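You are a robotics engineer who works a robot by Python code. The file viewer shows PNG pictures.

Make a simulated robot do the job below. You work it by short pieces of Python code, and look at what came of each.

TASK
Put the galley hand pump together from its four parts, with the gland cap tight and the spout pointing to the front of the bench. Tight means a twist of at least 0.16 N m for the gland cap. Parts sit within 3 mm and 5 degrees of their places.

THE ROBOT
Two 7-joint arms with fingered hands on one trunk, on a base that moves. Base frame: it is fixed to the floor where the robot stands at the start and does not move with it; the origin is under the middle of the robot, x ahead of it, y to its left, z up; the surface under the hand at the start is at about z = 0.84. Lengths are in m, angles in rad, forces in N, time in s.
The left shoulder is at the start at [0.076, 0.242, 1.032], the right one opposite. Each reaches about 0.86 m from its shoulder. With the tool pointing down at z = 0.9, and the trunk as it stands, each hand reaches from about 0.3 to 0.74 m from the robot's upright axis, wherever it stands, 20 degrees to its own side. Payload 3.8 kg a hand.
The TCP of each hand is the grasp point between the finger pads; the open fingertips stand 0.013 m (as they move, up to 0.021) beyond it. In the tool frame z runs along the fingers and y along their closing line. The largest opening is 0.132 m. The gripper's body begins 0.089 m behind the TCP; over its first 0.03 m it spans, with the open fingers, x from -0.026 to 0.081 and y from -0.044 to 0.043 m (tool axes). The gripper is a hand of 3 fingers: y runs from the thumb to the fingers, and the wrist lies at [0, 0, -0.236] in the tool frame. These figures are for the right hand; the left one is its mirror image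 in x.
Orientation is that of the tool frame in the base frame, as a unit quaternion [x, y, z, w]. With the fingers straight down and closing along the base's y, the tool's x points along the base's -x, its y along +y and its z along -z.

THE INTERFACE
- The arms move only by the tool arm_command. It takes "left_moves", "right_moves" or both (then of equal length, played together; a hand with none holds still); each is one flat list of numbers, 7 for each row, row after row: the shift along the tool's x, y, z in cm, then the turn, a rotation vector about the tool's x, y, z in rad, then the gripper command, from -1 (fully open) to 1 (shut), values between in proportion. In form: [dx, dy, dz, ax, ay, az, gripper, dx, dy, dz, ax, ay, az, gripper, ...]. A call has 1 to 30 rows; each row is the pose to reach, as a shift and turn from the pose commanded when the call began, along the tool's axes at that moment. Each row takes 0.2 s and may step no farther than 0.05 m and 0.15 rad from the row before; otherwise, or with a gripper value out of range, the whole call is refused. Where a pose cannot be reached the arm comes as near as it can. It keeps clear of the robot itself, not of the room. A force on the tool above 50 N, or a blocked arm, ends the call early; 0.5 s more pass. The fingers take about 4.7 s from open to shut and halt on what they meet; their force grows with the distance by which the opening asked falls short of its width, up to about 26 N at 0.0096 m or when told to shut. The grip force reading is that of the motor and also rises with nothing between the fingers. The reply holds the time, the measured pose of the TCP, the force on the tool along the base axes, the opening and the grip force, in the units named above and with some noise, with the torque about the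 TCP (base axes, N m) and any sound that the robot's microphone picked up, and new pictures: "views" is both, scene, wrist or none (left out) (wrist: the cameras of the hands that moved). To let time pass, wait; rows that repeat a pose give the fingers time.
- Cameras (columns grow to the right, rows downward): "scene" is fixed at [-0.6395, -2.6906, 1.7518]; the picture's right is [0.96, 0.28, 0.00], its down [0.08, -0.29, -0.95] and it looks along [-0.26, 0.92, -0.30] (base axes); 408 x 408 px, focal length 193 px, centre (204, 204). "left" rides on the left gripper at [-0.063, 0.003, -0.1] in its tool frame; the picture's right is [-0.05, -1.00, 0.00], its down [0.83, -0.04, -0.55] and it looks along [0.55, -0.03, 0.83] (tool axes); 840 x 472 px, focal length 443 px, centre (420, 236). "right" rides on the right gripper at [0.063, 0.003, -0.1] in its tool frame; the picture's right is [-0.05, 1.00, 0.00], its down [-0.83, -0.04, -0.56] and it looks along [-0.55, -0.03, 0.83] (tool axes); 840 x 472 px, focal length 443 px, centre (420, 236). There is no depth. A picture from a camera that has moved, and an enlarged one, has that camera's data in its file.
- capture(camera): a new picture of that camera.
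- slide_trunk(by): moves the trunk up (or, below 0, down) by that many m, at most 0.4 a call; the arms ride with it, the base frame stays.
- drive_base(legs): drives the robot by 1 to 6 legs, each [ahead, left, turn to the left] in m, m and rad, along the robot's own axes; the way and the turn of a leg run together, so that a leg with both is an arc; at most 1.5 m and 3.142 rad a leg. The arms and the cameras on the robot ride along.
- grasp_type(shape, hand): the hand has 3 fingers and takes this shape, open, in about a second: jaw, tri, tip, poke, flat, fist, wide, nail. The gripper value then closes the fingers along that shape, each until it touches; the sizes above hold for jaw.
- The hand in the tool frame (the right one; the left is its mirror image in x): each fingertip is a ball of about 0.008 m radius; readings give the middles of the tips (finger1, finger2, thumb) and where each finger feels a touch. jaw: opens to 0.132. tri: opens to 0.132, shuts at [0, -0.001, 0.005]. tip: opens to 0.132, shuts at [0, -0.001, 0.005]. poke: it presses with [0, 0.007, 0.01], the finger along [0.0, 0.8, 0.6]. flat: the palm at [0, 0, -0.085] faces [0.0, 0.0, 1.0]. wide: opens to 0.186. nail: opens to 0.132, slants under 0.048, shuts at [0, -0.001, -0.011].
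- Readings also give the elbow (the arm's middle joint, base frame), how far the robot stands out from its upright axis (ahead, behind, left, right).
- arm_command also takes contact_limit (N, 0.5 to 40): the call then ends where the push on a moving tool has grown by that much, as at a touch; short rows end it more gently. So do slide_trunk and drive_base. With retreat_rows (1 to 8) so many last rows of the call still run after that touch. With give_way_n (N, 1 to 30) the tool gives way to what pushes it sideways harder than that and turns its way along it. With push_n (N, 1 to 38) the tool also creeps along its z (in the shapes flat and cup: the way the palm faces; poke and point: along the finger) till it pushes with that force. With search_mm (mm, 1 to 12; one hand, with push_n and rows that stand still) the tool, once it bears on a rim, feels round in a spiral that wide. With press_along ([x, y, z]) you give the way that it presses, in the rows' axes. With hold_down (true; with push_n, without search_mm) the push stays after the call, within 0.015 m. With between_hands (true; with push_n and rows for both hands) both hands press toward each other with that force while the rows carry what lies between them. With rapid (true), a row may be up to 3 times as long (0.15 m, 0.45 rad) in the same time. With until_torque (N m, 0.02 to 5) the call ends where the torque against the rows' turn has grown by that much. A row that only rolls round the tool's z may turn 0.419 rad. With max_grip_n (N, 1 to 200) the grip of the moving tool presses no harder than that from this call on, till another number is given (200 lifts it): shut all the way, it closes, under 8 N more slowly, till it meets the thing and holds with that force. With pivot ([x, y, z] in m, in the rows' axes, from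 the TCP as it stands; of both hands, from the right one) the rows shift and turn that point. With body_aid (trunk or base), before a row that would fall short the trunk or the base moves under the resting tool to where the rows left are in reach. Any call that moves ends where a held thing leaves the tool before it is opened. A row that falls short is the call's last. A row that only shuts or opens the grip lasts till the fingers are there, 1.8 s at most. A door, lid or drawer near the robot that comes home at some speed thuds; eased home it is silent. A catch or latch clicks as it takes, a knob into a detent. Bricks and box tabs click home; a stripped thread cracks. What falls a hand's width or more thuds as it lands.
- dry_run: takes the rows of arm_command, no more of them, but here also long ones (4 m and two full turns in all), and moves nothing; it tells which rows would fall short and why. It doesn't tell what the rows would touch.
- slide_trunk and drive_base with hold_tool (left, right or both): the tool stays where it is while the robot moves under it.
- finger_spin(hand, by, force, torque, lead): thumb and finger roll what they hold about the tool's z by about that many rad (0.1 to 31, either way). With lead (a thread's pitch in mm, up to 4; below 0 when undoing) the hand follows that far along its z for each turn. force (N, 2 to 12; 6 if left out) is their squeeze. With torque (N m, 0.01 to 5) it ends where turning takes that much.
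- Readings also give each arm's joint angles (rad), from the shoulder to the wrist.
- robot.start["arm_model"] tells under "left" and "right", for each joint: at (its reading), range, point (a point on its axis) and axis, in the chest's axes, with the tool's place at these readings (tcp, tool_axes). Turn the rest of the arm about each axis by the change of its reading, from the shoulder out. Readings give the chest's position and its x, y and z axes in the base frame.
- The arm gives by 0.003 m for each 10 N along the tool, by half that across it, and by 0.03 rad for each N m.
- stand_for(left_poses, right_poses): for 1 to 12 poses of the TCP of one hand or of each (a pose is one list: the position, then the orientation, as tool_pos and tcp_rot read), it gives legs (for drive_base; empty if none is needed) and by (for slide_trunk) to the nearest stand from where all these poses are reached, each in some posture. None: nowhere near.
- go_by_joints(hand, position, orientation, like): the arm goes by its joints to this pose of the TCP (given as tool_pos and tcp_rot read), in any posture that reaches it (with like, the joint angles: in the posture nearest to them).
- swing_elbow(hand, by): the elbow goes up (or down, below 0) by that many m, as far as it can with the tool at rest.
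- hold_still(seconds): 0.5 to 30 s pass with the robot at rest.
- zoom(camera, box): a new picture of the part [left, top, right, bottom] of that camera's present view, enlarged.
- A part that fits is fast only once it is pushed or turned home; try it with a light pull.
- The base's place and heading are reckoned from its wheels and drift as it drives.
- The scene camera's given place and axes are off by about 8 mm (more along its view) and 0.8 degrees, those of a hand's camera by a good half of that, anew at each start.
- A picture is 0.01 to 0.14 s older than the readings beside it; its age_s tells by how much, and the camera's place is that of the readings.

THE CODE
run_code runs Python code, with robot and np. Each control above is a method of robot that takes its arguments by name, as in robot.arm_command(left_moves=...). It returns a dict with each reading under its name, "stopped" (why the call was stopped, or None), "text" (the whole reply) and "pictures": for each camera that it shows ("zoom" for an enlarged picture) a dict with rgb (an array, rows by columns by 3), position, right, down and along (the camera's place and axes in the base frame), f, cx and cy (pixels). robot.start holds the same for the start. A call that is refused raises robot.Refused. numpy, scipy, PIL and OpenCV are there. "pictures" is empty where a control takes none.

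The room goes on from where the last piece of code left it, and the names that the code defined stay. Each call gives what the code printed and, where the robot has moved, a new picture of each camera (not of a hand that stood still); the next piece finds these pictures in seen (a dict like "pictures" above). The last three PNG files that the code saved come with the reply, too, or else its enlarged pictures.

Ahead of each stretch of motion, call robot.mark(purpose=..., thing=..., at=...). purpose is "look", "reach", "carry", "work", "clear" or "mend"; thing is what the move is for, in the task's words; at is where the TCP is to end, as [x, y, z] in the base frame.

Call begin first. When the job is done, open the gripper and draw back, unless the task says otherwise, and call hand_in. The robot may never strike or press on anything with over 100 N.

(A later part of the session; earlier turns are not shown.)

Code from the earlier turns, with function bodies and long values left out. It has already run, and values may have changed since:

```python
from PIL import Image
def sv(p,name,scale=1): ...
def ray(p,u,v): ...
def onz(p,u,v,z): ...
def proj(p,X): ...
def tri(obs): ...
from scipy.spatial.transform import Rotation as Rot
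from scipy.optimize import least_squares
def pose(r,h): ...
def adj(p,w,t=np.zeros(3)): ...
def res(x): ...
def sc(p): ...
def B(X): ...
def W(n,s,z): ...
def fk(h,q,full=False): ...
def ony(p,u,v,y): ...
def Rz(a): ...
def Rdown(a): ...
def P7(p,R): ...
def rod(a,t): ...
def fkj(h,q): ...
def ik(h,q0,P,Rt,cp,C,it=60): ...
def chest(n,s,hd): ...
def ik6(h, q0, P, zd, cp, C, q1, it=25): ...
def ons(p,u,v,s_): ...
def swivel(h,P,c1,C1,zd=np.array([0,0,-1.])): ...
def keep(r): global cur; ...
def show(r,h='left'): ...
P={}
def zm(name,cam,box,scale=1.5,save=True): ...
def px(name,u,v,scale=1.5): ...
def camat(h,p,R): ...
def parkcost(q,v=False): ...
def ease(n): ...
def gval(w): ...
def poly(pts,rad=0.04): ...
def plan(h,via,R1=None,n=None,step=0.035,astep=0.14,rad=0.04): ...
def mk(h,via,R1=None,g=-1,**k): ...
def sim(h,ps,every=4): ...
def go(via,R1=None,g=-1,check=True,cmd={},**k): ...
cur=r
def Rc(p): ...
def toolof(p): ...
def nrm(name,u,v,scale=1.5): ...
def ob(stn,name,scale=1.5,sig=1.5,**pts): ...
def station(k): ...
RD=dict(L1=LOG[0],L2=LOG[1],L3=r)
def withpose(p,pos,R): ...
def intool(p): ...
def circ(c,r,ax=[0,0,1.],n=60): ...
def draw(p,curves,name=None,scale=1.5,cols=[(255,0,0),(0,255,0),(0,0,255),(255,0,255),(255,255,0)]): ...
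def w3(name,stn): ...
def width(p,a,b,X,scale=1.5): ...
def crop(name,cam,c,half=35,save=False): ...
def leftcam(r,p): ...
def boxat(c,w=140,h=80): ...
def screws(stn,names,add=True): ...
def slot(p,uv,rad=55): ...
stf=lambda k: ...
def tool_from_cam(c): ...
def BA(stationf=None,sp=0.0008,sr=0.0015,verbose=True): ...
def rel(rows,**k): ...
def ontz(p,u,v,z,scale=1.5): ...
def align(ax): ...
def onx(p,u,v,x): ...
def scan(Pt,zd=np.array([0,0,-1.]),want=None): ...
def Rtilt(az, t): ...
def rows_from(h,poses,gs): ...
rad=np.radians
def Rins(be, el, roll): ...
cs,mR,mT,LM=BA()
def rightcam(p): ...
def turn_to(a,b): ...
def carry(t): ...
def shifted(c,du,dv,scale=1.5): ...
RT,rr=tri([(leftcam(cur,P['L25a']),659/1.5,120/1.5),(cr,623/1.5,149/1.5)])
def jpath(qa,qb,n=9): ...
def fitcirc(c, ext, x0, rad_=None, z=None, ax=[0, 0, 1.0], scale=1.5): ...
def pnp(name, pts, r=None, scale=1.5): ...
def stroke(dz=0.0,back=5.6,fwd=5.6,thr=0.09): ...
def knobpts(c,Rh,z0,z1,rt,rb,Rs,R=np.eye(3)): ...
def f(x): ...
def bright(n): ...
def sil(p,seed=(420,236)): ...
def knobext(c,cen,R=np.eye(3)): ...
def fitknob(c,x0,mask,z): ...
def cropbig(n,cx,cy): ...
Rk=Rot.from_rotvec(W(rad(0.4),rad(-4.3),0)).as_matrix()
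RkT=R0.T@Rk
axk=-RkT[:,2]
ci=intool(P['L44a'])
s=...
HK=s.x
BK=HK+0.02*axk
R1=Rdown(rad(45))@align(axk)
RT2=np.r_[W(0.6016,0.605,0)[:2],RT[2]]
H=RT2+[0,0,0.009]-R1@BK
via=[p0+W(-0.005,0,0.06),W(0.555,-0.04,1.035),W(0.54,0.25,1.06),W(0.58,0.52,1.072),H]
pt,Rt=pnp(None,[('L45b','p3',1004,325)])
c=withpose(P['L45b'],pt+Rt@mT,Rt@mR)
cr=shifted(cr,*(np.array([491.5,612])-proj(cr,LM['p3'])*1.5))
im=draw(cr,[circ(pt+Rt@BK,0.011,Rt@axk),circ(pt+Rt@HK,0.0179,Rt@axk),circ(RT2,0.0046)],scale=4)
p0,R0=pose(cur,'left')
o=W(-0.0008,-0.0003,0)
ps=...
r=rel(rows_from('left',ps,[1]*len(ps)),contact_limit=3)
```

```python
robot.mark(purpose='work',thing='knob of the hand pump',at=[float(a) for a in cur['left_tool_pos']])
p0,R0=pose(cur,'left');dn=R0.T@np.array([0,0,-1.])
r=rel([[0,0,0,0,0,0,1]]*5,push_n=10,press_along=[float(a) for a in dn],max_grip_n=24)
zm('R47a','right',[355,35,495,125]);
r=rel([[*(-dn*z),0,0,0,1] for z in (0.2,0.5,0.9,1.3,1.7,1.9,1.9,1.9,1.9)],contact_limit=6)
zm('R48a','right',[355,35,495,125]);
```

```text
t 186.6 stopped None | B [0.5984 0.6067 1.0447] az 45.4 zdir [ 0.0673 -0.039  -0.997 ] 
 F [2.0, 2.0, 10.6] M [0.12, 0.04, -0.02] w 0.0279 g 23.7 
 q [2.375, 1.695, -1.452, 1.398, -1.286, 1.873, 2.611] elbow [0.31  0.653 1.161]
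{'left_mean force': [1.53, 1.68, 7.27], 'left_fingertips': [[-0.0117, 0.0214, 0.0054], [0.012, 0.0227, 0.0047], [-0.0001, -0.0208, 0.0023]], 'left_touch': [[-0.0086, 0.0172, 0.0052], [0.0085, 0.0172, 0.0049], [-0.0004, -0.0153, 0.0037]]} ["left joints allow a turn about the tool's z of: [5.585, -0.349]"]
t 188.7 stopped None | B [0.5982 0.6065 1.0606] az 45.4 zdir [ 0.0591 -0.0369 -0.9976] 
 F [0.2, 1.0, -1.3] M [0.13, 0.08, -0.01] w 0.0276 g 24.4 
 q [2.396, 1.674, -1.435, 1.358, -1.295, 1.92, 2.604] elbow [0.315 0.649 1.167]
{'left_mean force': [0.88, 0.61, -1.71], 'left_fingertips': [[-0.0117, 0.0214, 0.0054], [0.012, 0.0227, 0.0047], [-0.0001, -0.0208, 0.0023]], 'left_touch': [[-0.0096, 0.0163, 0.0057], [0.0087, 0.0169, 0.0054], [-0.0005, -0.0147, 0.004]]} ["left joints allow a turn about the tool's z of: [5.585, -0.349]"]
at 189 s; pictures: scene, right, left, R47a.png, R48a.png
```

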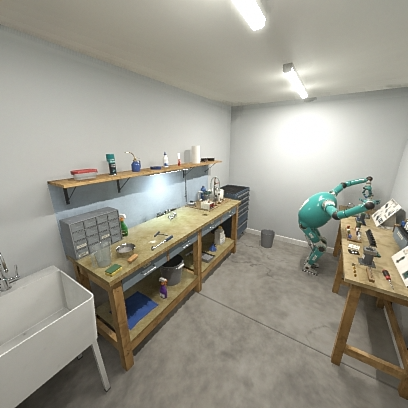

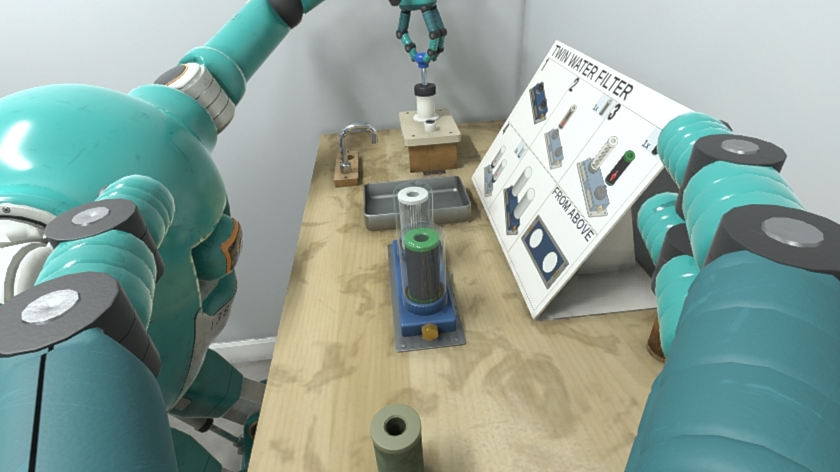

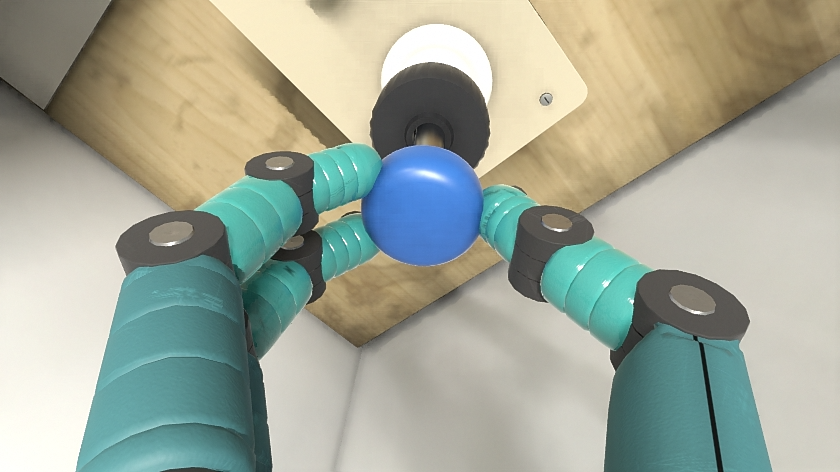

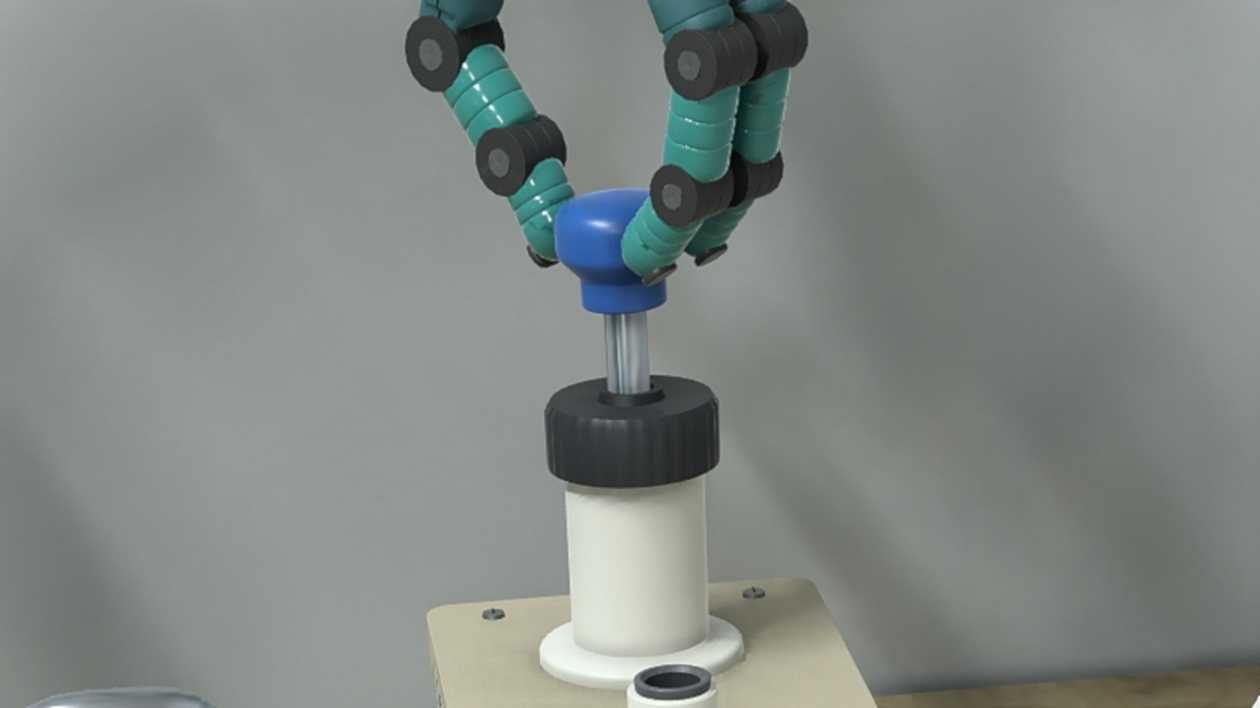

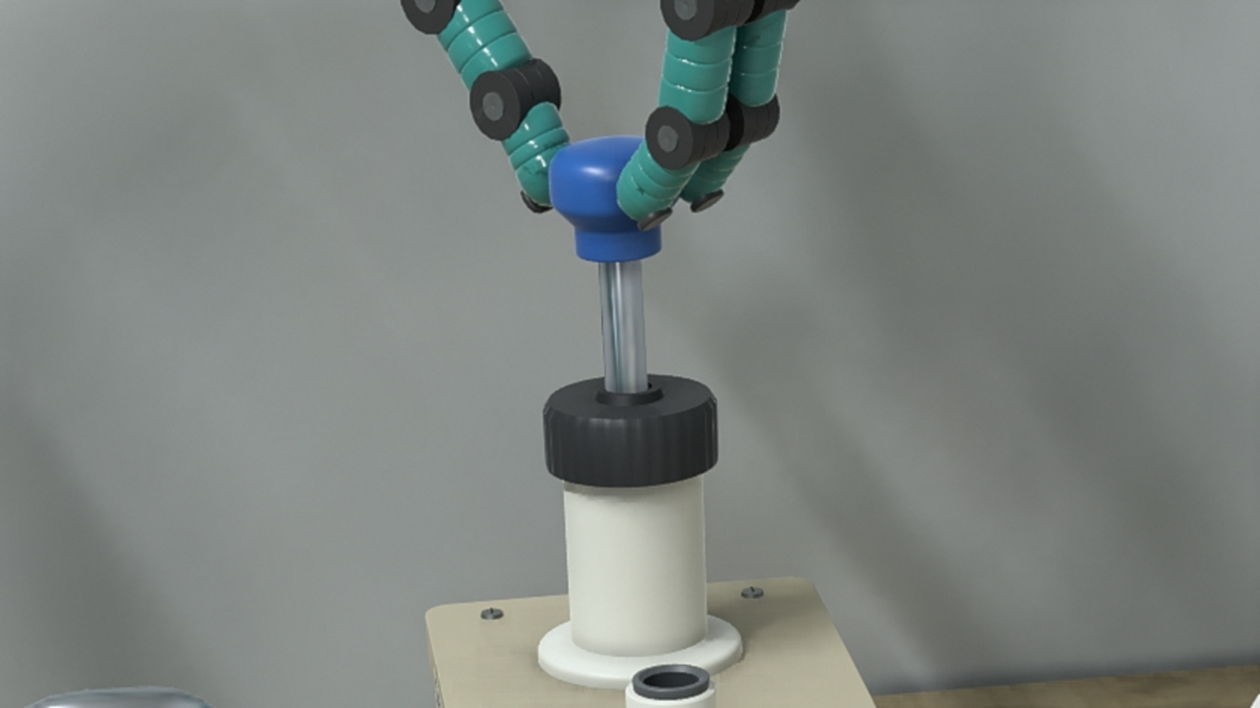

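```python
r=rel([[*(dn*z),0,0,0,1] for z in (0.3,0.7,1.1,1.35,1.5,1.65,1.8)],contact_limit=4)
robot.mark(purpose='clear',thing='knob of the hand pump',at=[float(a) for a in RT2+[0,0,0.04]])
r=rel([[0,0,0,0,0,0,gval(0.05)]])
zm('R49a','right',[355,35,495,125]);
p0,R0=pose(cur,'left');SG=W(0.449,0.489,0.9525)
via=[np.r_[p0[:2],1.088],W(0.53,0.55,1.07),SG+[0,0,0.062]]
ps=plan('left',via,Rdown(0),step=0.025,rad=0.012);print([B(p).round(3) for p,R in ps[:6]])
ch=ps+[(SG,Rdown(0)),(SG+[0,0,0.04],Rdown(0)),(W(0.49,0.495,1.04),Rdown(rad(-60))),(W(0.53,0.51,1.063),Rdown(rad(-120))),(W(0.565,0.527,1.063),Rdown(rad(-180))),(W(0.565,0.527,1.035),Rdown(rad(-180)))]
d=robot.dry_run(left_moves=rows_from('left',ch,[-1]*len(ch)));print(d['text']);sim('left',ch,2)
```

```text
t 190.5 stopped stopped in row 7 (left hand): the force on the tool changed by as much as was asked; the commanded pose now lies on the row's line, as far along as the tool got | B [0.5987 0.606  1.0452] az 45.3 zdir [ 0.0604 -0.0432 -0.9972] 
 F [1.9, -0.2, -0.2] M [0.14, 0.09, -0.01] w 0.0276 g 24.4 
 q [2.367, 1.691, -1.436, 1.391, -1.288, 1.881, 2.608] elbow [0.31  0.651 1.165]
{'left_mean force': None, 'left_fingertips': [[-0.0117, 0.0214, 0.0054], [0.012, 0.0227, 0.0047], [-0.0001, -0.0208, 0.0023]], 'left_touch': [[-0.0091, 0.0176, 0.0055], [0.0088, 0.0174, 0.0053], [0.0008, -0.0145, 0.004]]} ["left joints allow a turn about the tool's z of: [5.585, -0.349]", "stopped in row 7 (left hand): the force on the tool changed by as much as was asked; the commanded pose now lies on the row's line, as far along as the tool got"]
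t 191.8 stopped None | B [0.5985 0.6059 1.0449] az 45.2 zdir [ 0.0669 -0.0464 -0.9967] 
 F [0.9, 0.6, -0.2] M [0.02, -0.02, 0.02] w 0.0502 g 0.0 
 q [2.365, 1.695, -1.436, 1.393, -1.285, 1.878, 2.608] elbow [0.314 0.655 1.162]
{'left_mean force': [0.31, 0.48, 0.45], 'left_fingertips': [[-0.0115, 0.0335, 0.0048], [0.012, 0.0333, 0.0059], [0.0002, -0.034, 0.0046]], 'left_touch': None} ["left joints allow a turn about the tool's z of: [5.585, -0.349]"]
[array([0.598, 0.606, 1.049]), array([0.598, 0.606, 1.063]), array([0.596, 0.604, 1.085]), array([0.578, 0.589, 1.083]), array([0.561, 0.575, 1.078]), array([0.543, 0.561, 1.074])]
every row is in reach
left fingertips at the last pose, as now bent (base frame): [[0.71, 0.379, 1.031], [0.687, 0.386, 1.03], [0.68, 0.318, 1.032]]
0 [ 2.39  1.69 -1.46  1.38 -1.28  1.88  2.59] 0.0 elbow [0.31 0.65 1.17] wrist [0.58 0.62 1.29]
2 [ 2.5   1.64 -1.5   1.3  -1.28  1.97  2.46] 0.0 elbow [0.32 0.64 1.18] wrist [0.58 0.61 1.32]
4 [ 2.57  1.72 -1.55  1.52 -1.21  1.97  2.46] 0.0 elbow [0.3  0.65 1.18] wrist [0.55 0.58 1.31]
6 [ 2.63  1.79 -1.58  1.72 -1.15  1.95  2.46] 0.0 elbow [0.28 0.66 1.17] wrist [0.52 0.55 1.3 ]
8 [ 2.65  1.86 -1.6   1.92 -1.11  1.92  2.43] 0.0 elbow [0.26 0.67 1.16] wrist [0.49 0.53 1.28]
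10 [ 2.66  1.91 -1.6   2.1  -1.07  1.88  2.41] 0.0 elbow [0.24 0.68 1.15] wrist [0.46 0.5  1.26]
12 [ 2.66  1.93 -1.6   2.17 -1.06  1.86  2.4 ] 0.0 elbow [0.24 0.68 1.15] wrist [0.45 0.49 1.25]
14 [ 2.63  1.95 -1.63  2.21 -1.09  1.8   2.39] 0.0 elbow [0.23 0.68 1.15] wrist [0.45 0.49 1.23]
16 [ 2.63  1.72 -1.58  1.77 -1.12  1.93  0.12] 0.0 elbow [0.3  0.65 1.18] wrist [0.53 0.51 1.3 ]
18 [ 2.54  1.68 -1.61  1.68 -1.18  1.85 -1.03] 0.0 elbow [0.31 0.65 1.18] wrist [0.56 0.53 1.27]
at 192 s; pictures: scene, left, R49a.png
```

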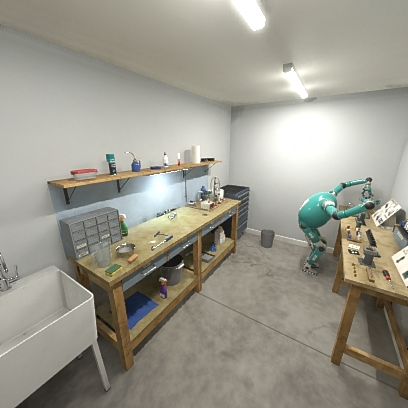

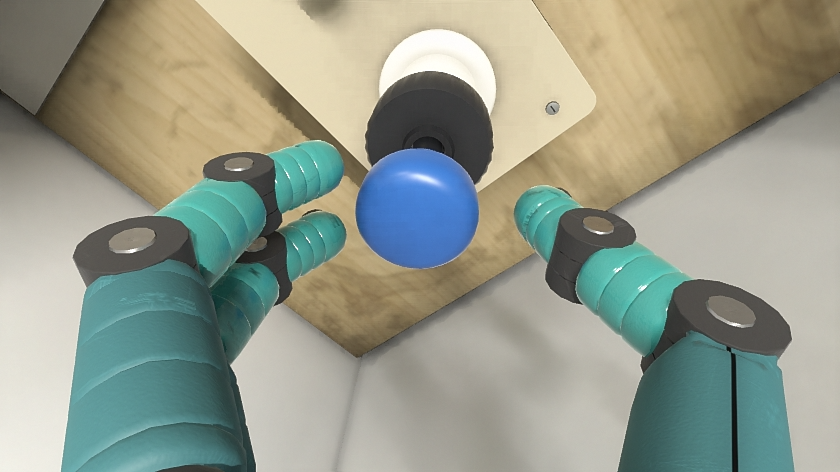

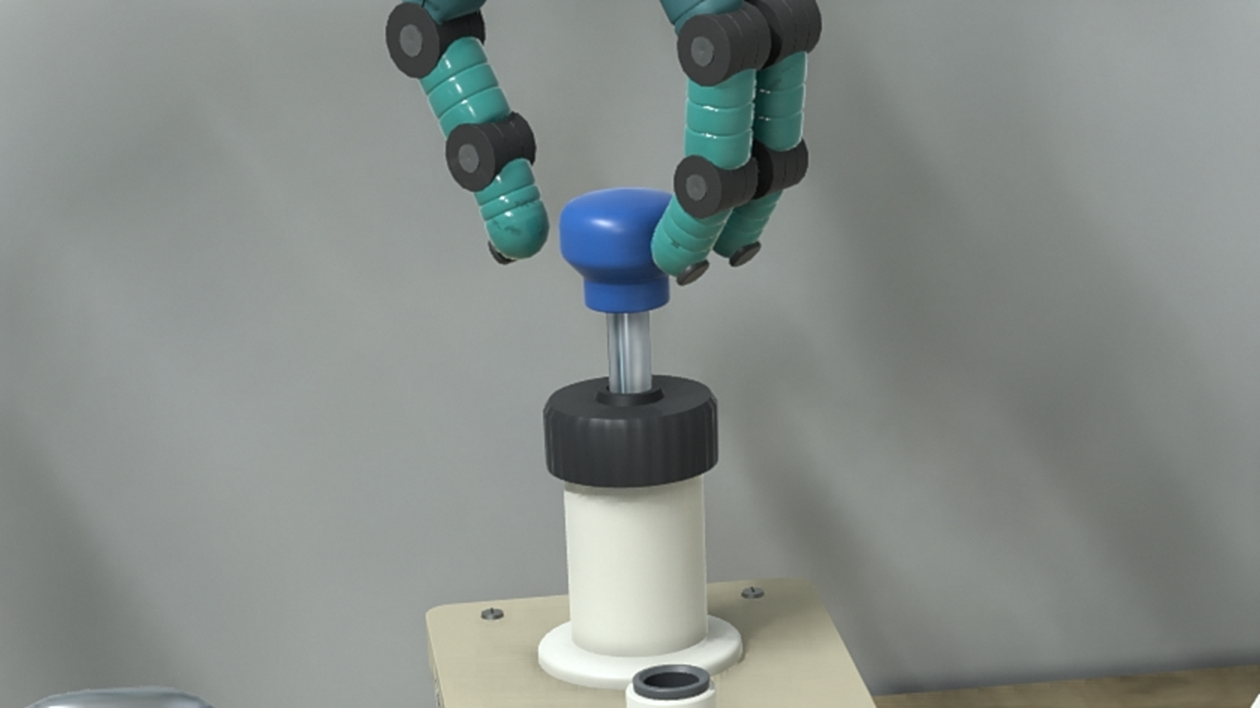

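```python
robot.mark(purpose='reach',thing='spout',at=[float(a) for a in SG])
r=go(via,Rdown(0),g=-1,step=0.025,rad=0.012)
r=keep(robot.grasp_type(shape='nail',hand='left'));show(r)
P['L50']=robot.capture(camera='left')['pictures']['left'];RD['L50']=cur
zm('L50a','left',[230,0,630,260]);zm('R50a','right',[290,105,430,190]);
```

```text
t 194.8 stopped None | B [0.4478 0.4899 1.0159] az -0.3 zdir [ 0.  0. -1.] 
 F [-0.3, 0.1, 0.7] M [0.0, 0.02, 0.01] w 0.1309 g 0.0 
 q [2.363, 1.929, -1.285, 2.168, -1.033, 1.864, 2.393] elbow [0.237 0.68  1.15 ]
t 195.7 stopped None | B [0.4478 0.4901 1.0159] az -0.3 zdir [ 0.0023 -0.0017 -1.    ] 
 F [0.1, 0.2, 0.1] M [0.0, 0.0, -0.01] w 0.1309 g 0.1 
 q [2.361, 1.929, -1.286, 2.168, -1.033, 1.864, 2.393] elbow [0.237 0.68  1.15 ]
at 196 s; pictures: scene, right, left, L50a.png, R50a.png
```

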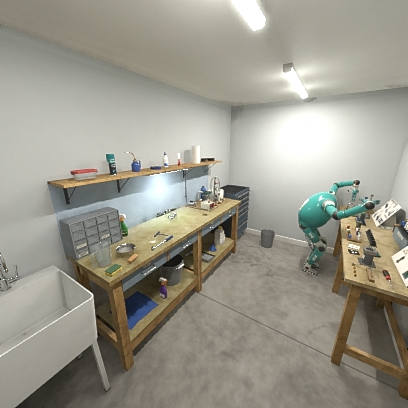

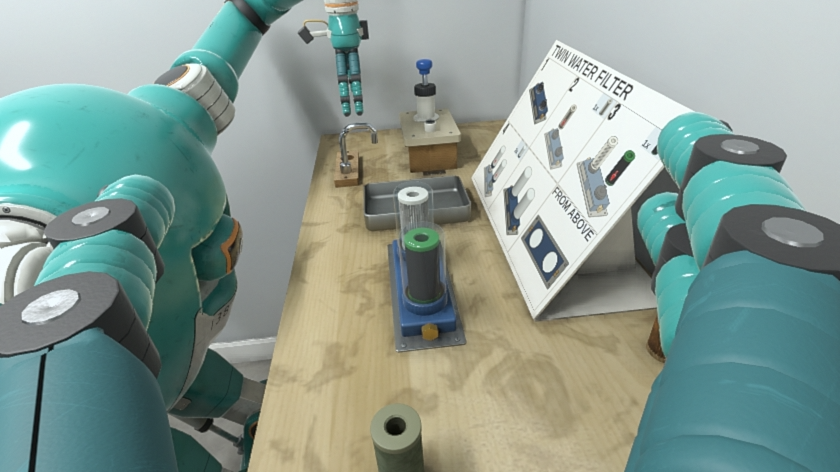

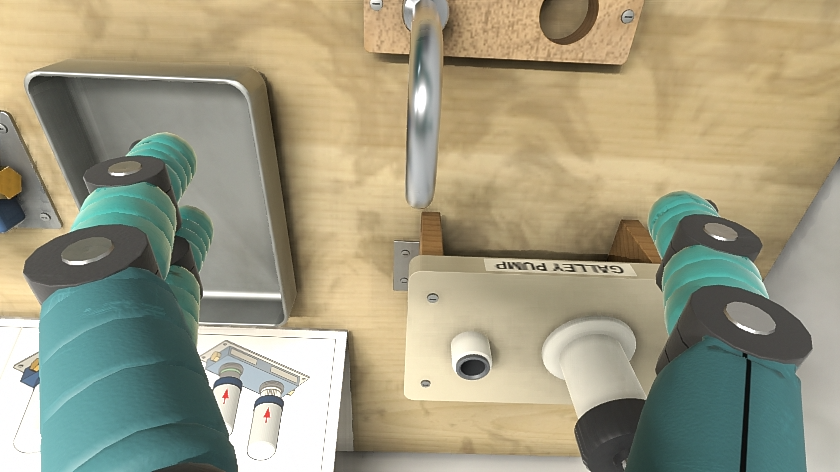

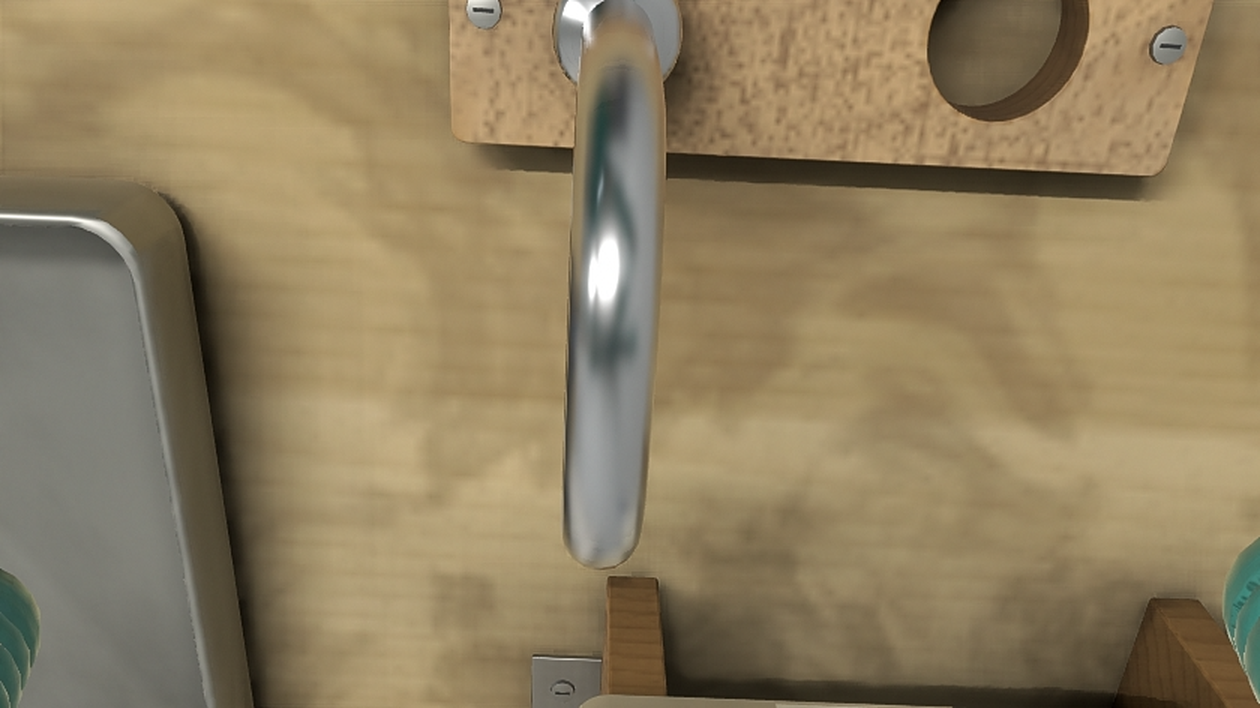

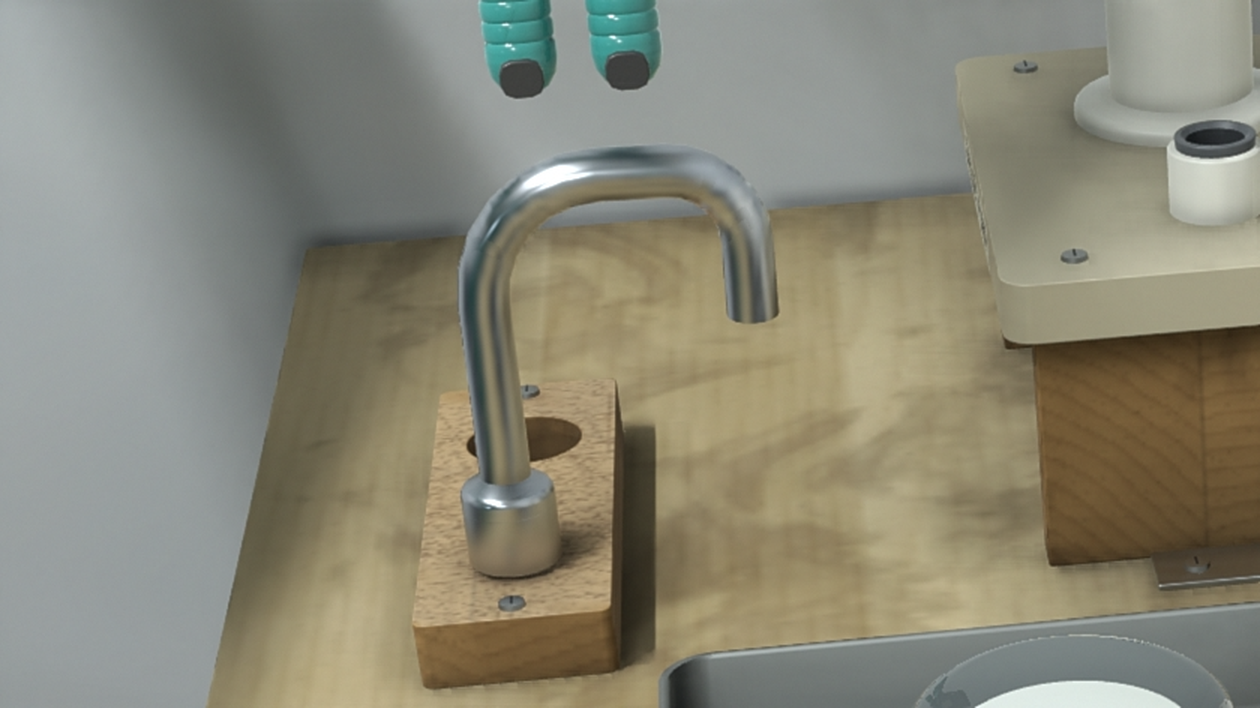

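```python
pt,Rt=pnp(None,[('L50a','hA',483,10),('L50a','hB',1170,46)])
c=withpose(P['L50a'],pt+Rt@mT,Rt@mR)
for (a,b,v,z) in [(571,661,250,0.956),(565,650,440,0.9575),(563,643,520,0.955),(553,683,28,0.878)]:
    X=onz(c,(a+b)/3,v/1.5,z);print(B(X),width(c,(a,v),(b,v),X))
cr=withpose(P['R50a'],*cs['R8']);cr=shifted(cr,*(np.array([511,601])-proj(cr,LM['hA'])*1.5))
for u,v in [(505,470),(493,350),(486,275),(497,228),(525,195),(570,177),(620,172),(670,170),(712,182),(740,212),(752,316),(515,558),(508,490)]: print(ons(cr,u/1.5,v/1.5,0.489).round(4))
def spoutline(z0=0.8585):
    t=np.linspace(0,np.pi/2,10);H_=0.099
    return np.array([(0,0)]+[(0.03-0.03*np.cos(a),H_-0.03+0.03*np.sin(a)) for a in t]+[(0.048+0.02*np.sin(a),H_-0.02+0.02*np.cos(a)) for a in t]+[(0.068,0.061)])
SL=spoutline();pts_=np.array([W(0.412+a,0.489,0.8585+b) for a,b in SL])
im=draw(cr,[pts_,circ(pts_[0],0.012),circ(pts_[0]+[0,0,0.02],0.012)],scale=2.5);Image.fromarray(im[180:1050,650:1400]).save('o.png')
```

```text
pnp [ 0.     -0.0001 -0.0001] [ 0.0008  0.0003 -0.0001] [ 0.3  0.1 -0.2  0.2]
[0.4299 0.4887 0.956 ] 0.012396166975704493
[0.4575 0.4888 0.9575] 0.012702671856185763
[0.4724 0.4888 0.955 ] 0.01263926714002554
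[0.4117 0.4889 0.878 ] 0.02379424204168379
[0.4129 0.489  0.8841]
[0.4145 0.489  0.9164]
[0.4156 0.489  0.9359]
[0.4199 0.489  0.9476]
[0.4278 0.489  0.9553]
[0.4392 0.489  0.9588]
[0.4514 0.489  0.959 ]
[0.4635 0.489  0.9585]
[0.4733 0.489  0.9546]
[0.4793 0.489  0.9464]
[0.4794 0.489  0.9194]
[0.412  0.489  0.8596]
[0.4129 0.489  0.8786]
at 196 s; pictures: o.png
```

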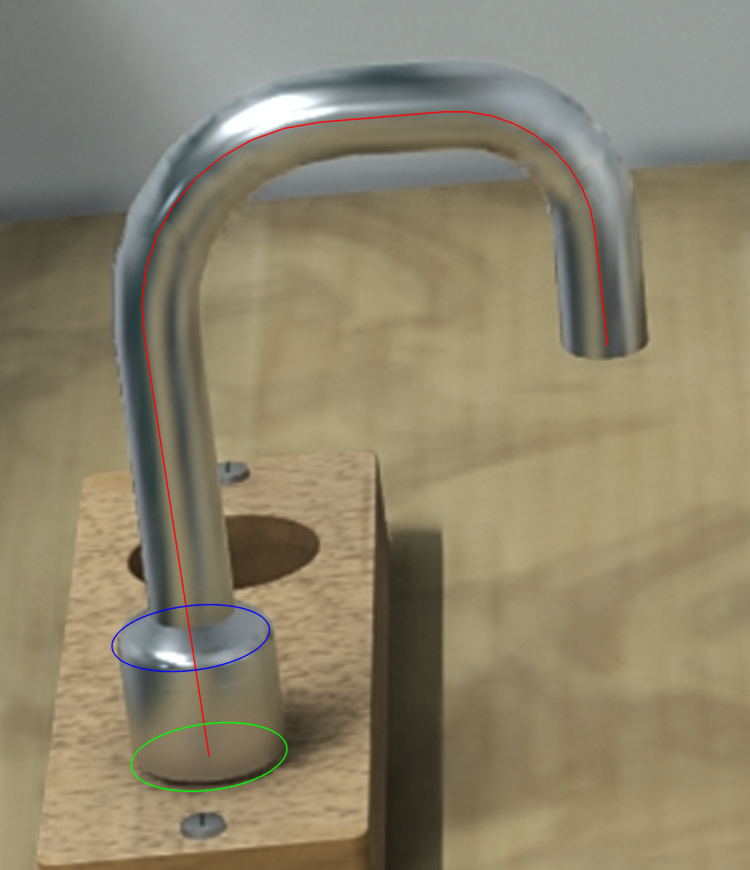

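```python
SG=W(0.451-0.0008,0.4888-0.0003-0.0007,0.9525)
r=go([SG],Rdown(0),g=gval(0.026),n=20);print(r['left_fingertips'],r.get('left_touch'))
zm('L51a','left',[230,0,630,330]);zm('R51a','right',[290,105,430,190]);
```

```text
t 201.8 stopped None | B [0.4502 0.4891 0.9539] az 0.2 zdir [-0.0025  0.0037 -1.    ] 
 F [0.8, -0.5, 0.6] M [0.0, -0.04, 0.0] w 0.0255 g 0.1 
 q [2.231, 1.969, -1.353, 2.274, -1.141, 1.686, 2.382] elbow [0.229 0.682 1.145]
[[-0.0119, 0.0197, -0.0109], [0.012, 0.0203, -0.0108], [0.0, -0.0222, -0.0119]] None
at 202 s; pictures: scene, left, L51a.png, R51a.png
```

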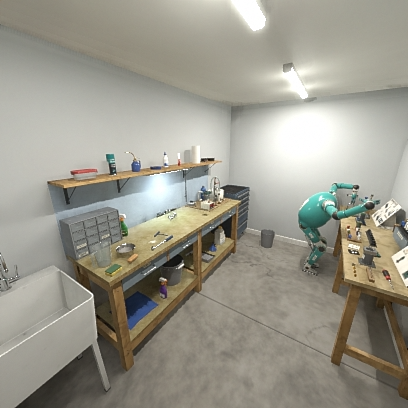

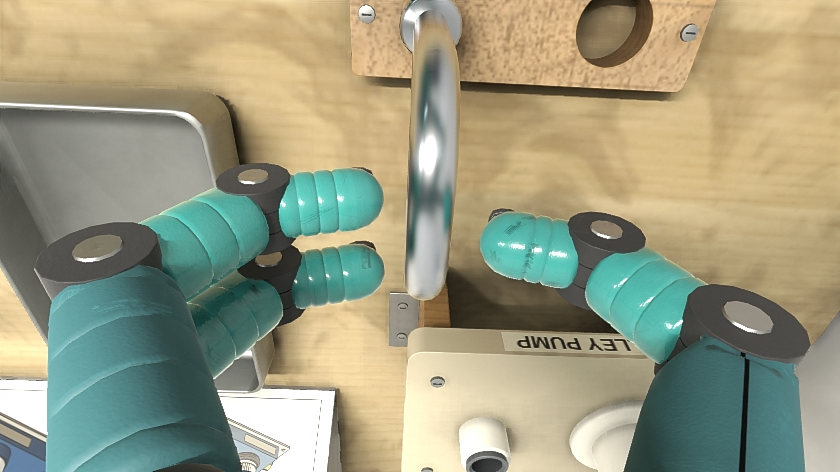

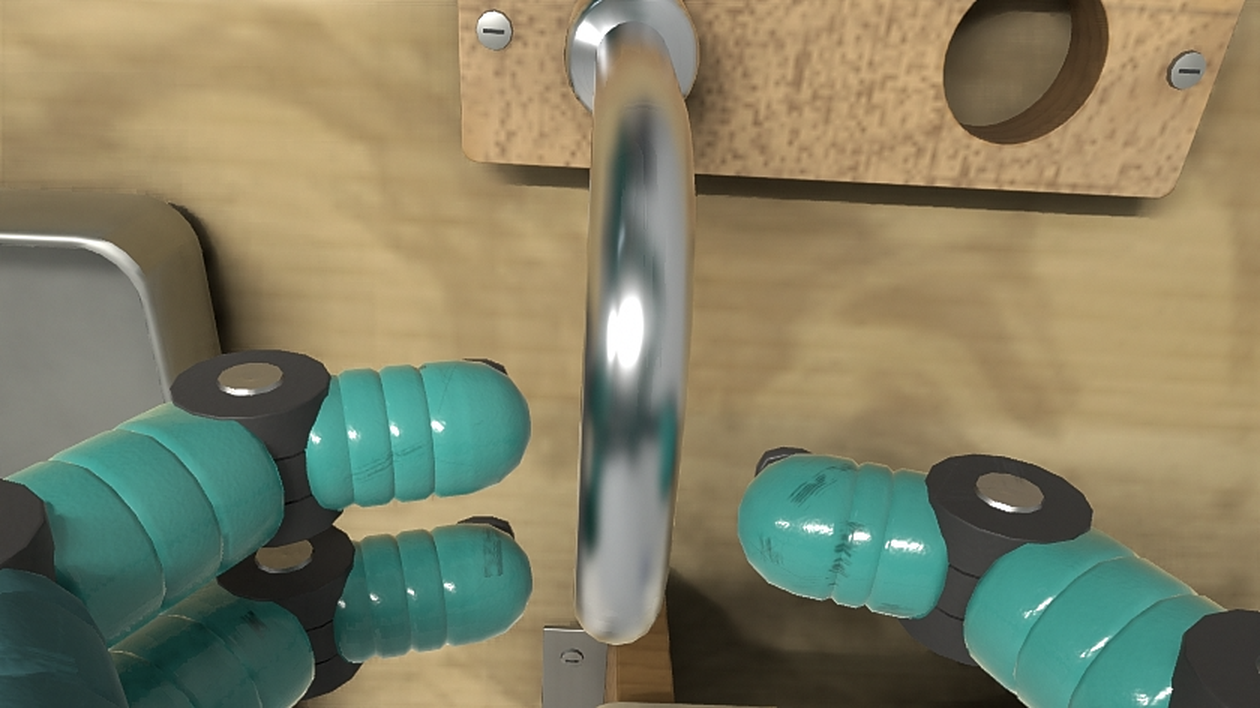

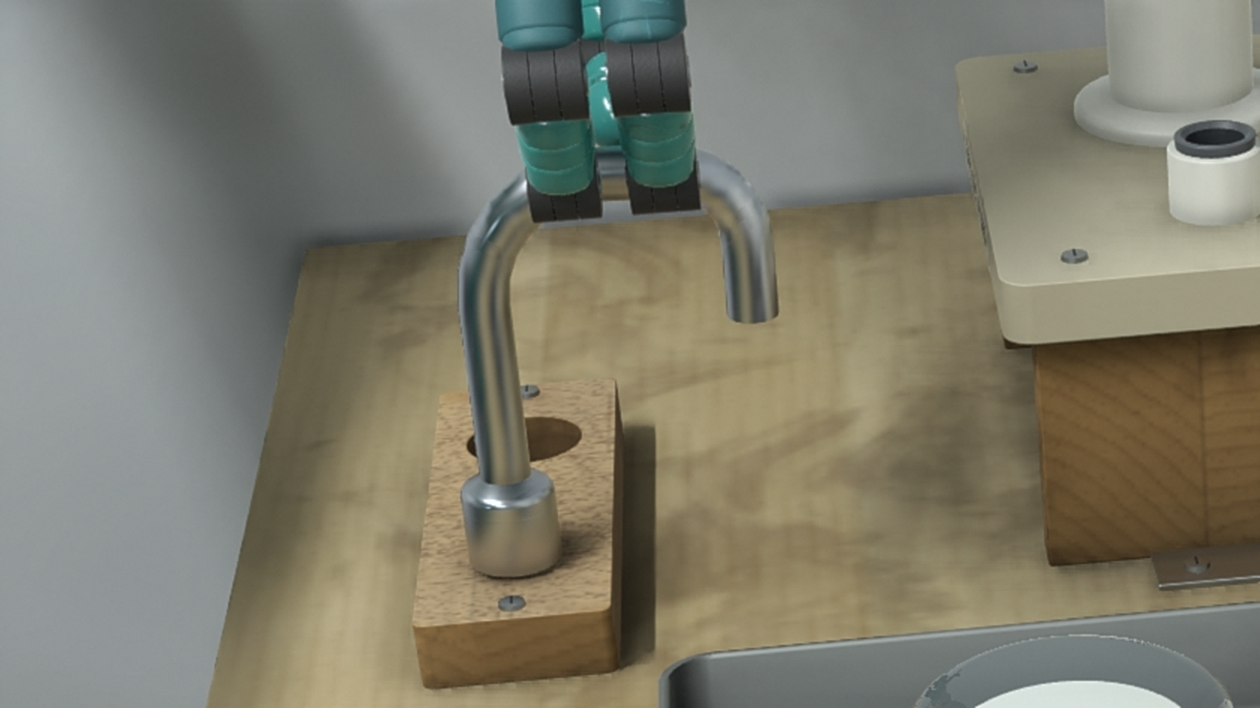

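```python
r=rel([[0.03,0.03,0.12,0,0,0,gval(0.021)]]+[[0.03,0.03,0.12,0,0,0,1]]*4,max_grip_n=12)
zm('L52a','left',[230,0,630,330]);zm('R52a','right',[290,105,430,190],save=False);
robot.mark(purpose='carry',thing='spout',at=[float(a) for a in W(0.564,0.527,1.037)])
if r['left_width']>0.004:
    r=rel([[z*0.03,0,-z,0,0,0,1] for z in (0.15,0.4,0.65,0.8)],contact_limit=4)
zm('L53a','left',[230,0,630,330]);zm('R53a','right',[290,105,430,190]);
```

```text
t 203.9 stopped None | B [0.451  0.4878 0.9523] az 0.2 zdir [-0.0025  0.0037 -1.    ] 
 F [0.0, 0.3, 0.4] M [-0.05, 0.01, 0.0] w 0.0064 g 12.1 
 q [2.227, 1.969, -1.354, 2.278, -1.145, 1.681, 2.382] elbow [0.229 0.682 1.145]
{'left_mean force': [-0.24, -0.26, 0.16], 'left_fingertips': [[-0.0123, 0.0102, -0.0112], [0.0121, 0.0095, -0.0107], [-0.0001, -0.0145, -0.0118]], 'left_touch': [[-0.0137, 0.0051, -0.006], [0.0138, 0.0056, -0.0059], [0.002, -0.0064, -0.007]]} ["left joints allow a turn about the tool's z of: [5.236, -0.524]"]
t 205.1 stopped None | B [0.4507 0.4884 0.9597] az 0.2 zdir [-0.0025  0.0037 -1.    ] 
 F [0.7, -0.3, -0.2] M [-0.01, 0.01, -0.02] w 0.0063 g 12.2 
 q [2.238, 1.962, -1.339, 2.264, -1.129, 1.703, 2.386] elbow [0.231 0.68  1.144]
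{'left_mean force': None, 'left_fingertips': [[-0.0123, 0.0102, -0.0112], [0.0121, 0.0095, -0.0107], [-0.0001, -0.0145, -0.0118]], 'left_touch': [[-0.014, 0.0051, -0.0048], [0.0137, 0.0054, -0.0056], [0.0008, -0.0076, -0.006]]} ["left joints allow a turn about the tool's z of: [5.236, -0.524]"]
at 205 s; pictures: scene, left, L52a.png, L53a.png, R53a.png
```

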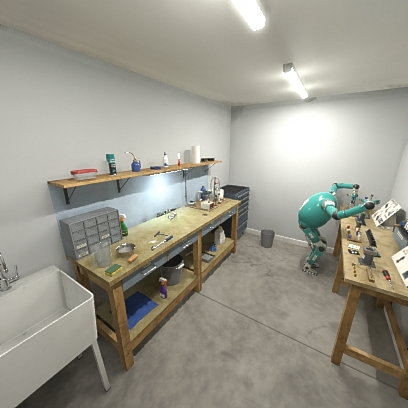

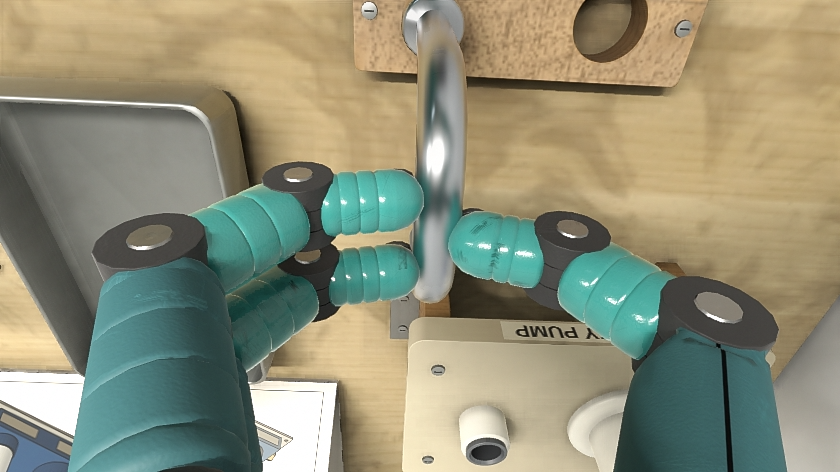

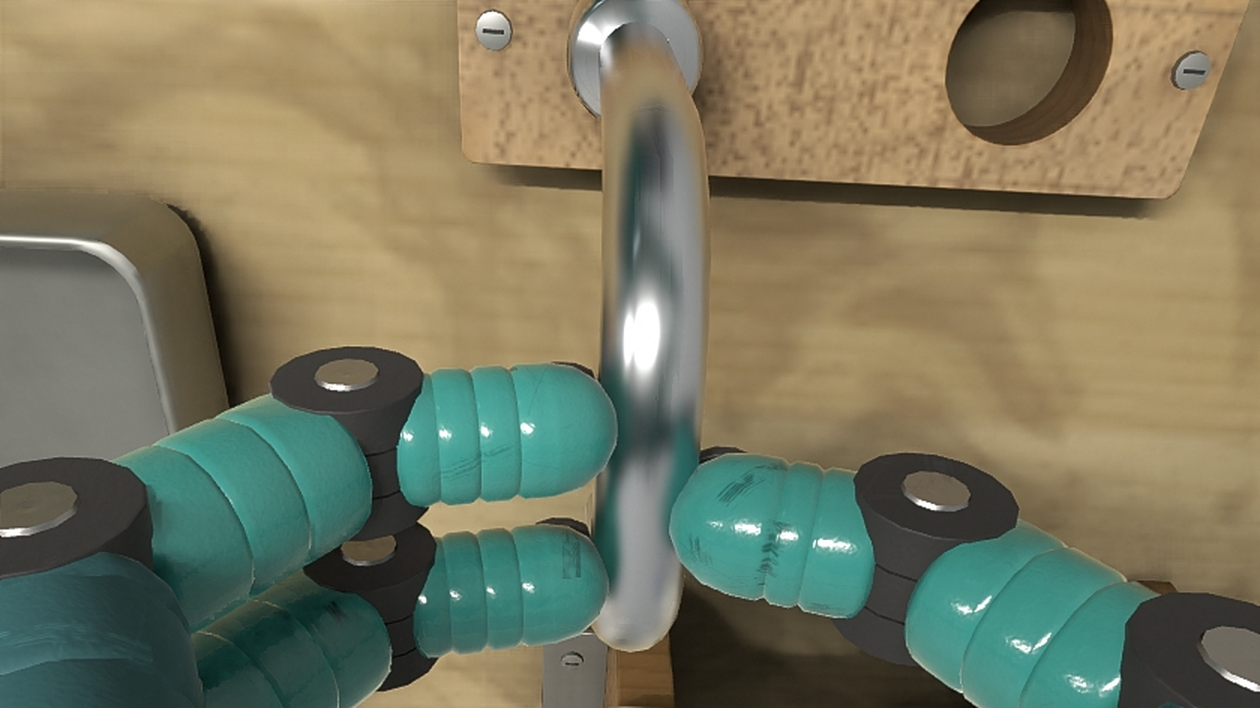

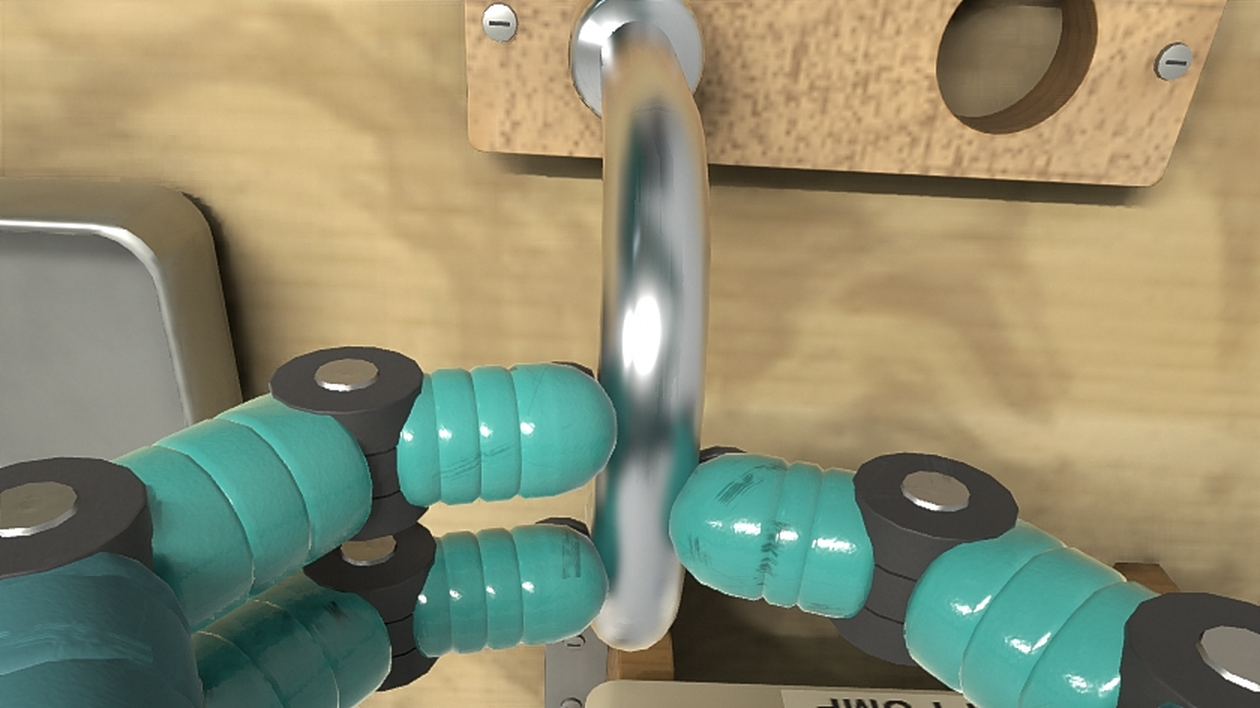

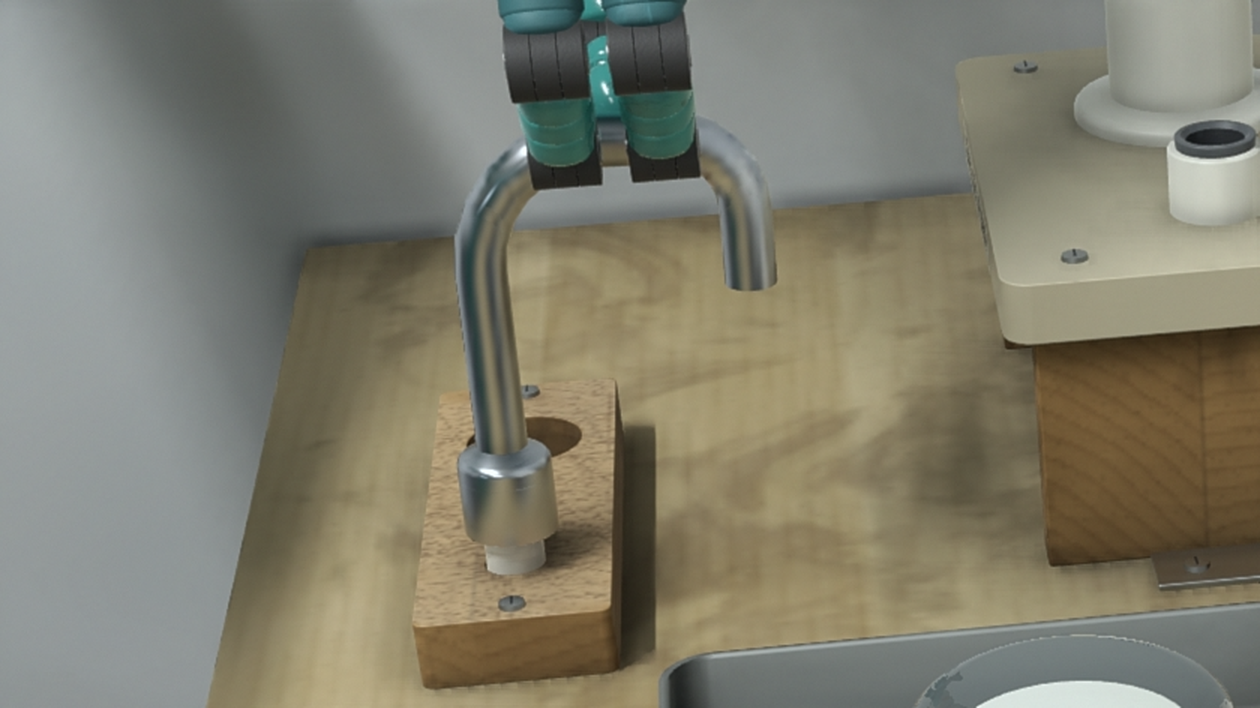

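```python
import inspect
show(cur)
```

```text
t 205.1 stopped None | B [0.4507 0.4884 0.9597] az 0.2 zdir [-0.0025  0.0037 -1.    ] 
 F [0.7, -0.3, -0.2] M [-0.01, 0.01, -0.02] w 0.0063 g 12.2 
 q [2.238, 1.962, -1.339, 2.264, -1.129, 1.703, 2.386] elbow [0.231 0.68  1.144]
at 205 s; pictures: none, as the robot has not moved
```

```python
robot.mark(purpose="carry",thing="spout",at=[float(a) for a in W(0.5625,0.5273,1.035)])
r=rel([[0,0,-d,0,0,0,1] for d in (0.4,1.0,1.8,2.8,3.8,4.6,5.0)],max_grip_n=12)
zm('S20','right',[290,75,430,160]); zm('S21','left',[140,0,700,472]); 
print(cur['left_opening'] if 'left_opening' in cur else [k for k in cur])
```

```text
t 206.9 stopped None | B [0.4518 0.4871 1.0105] az 0.2 zdir [-0.0025  0.0037 -1.    ] 
 F [-0.5, -0.1, -0.7] M [0.0, 0.0, -0.01] w 0.0062 g 11.4 
 q [2.297, 1.915, -1.239, 2.169, -1.042, 1.848, 2.407] elbow [0.245 0.679 1.155]
{'left_mean force': None, 'left_fingertips': [[-0.0123, 0.0102, -0.0112], [0.0121, 0.0095, -0.0107], [-0.0001, -0.0145, -0.0118]], 'left_touch': [[-0.0138, 0.0051, -0.0061], [0.0144, 0.0051, -0.0061], [0.0013, -0.0067, -0.0061]]} ["left joints allow a turn about the tool's z of: [5.411, -0.524]"]
['stopped', 'text', 't', 'left_tool_pos', 'left_tcp_rot', 'left_ft_force', 'left_moment', 'left_width', 'left_gripper_force', 'left_shape', 'left_fingertips', 'left_touch', 'left_joint angles', 'left_elbow', 'right_tool_pos', 'right_tcp_rot', 'right_ft_force', 'right_moment', 'right_width', 'right_gripper_force', 'right_shape', 'right_fingertips', 'right_joint angles', 'right_elbow', "left joints allow a turn about the tool's z of", 'trunk travel left (down, up)', 'robot x, y, heading', 'stands out', 'chest position', 'chest axes', 'pictures']
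at 207 s; pictures: scene, right, left, S20.png, S21.png
```

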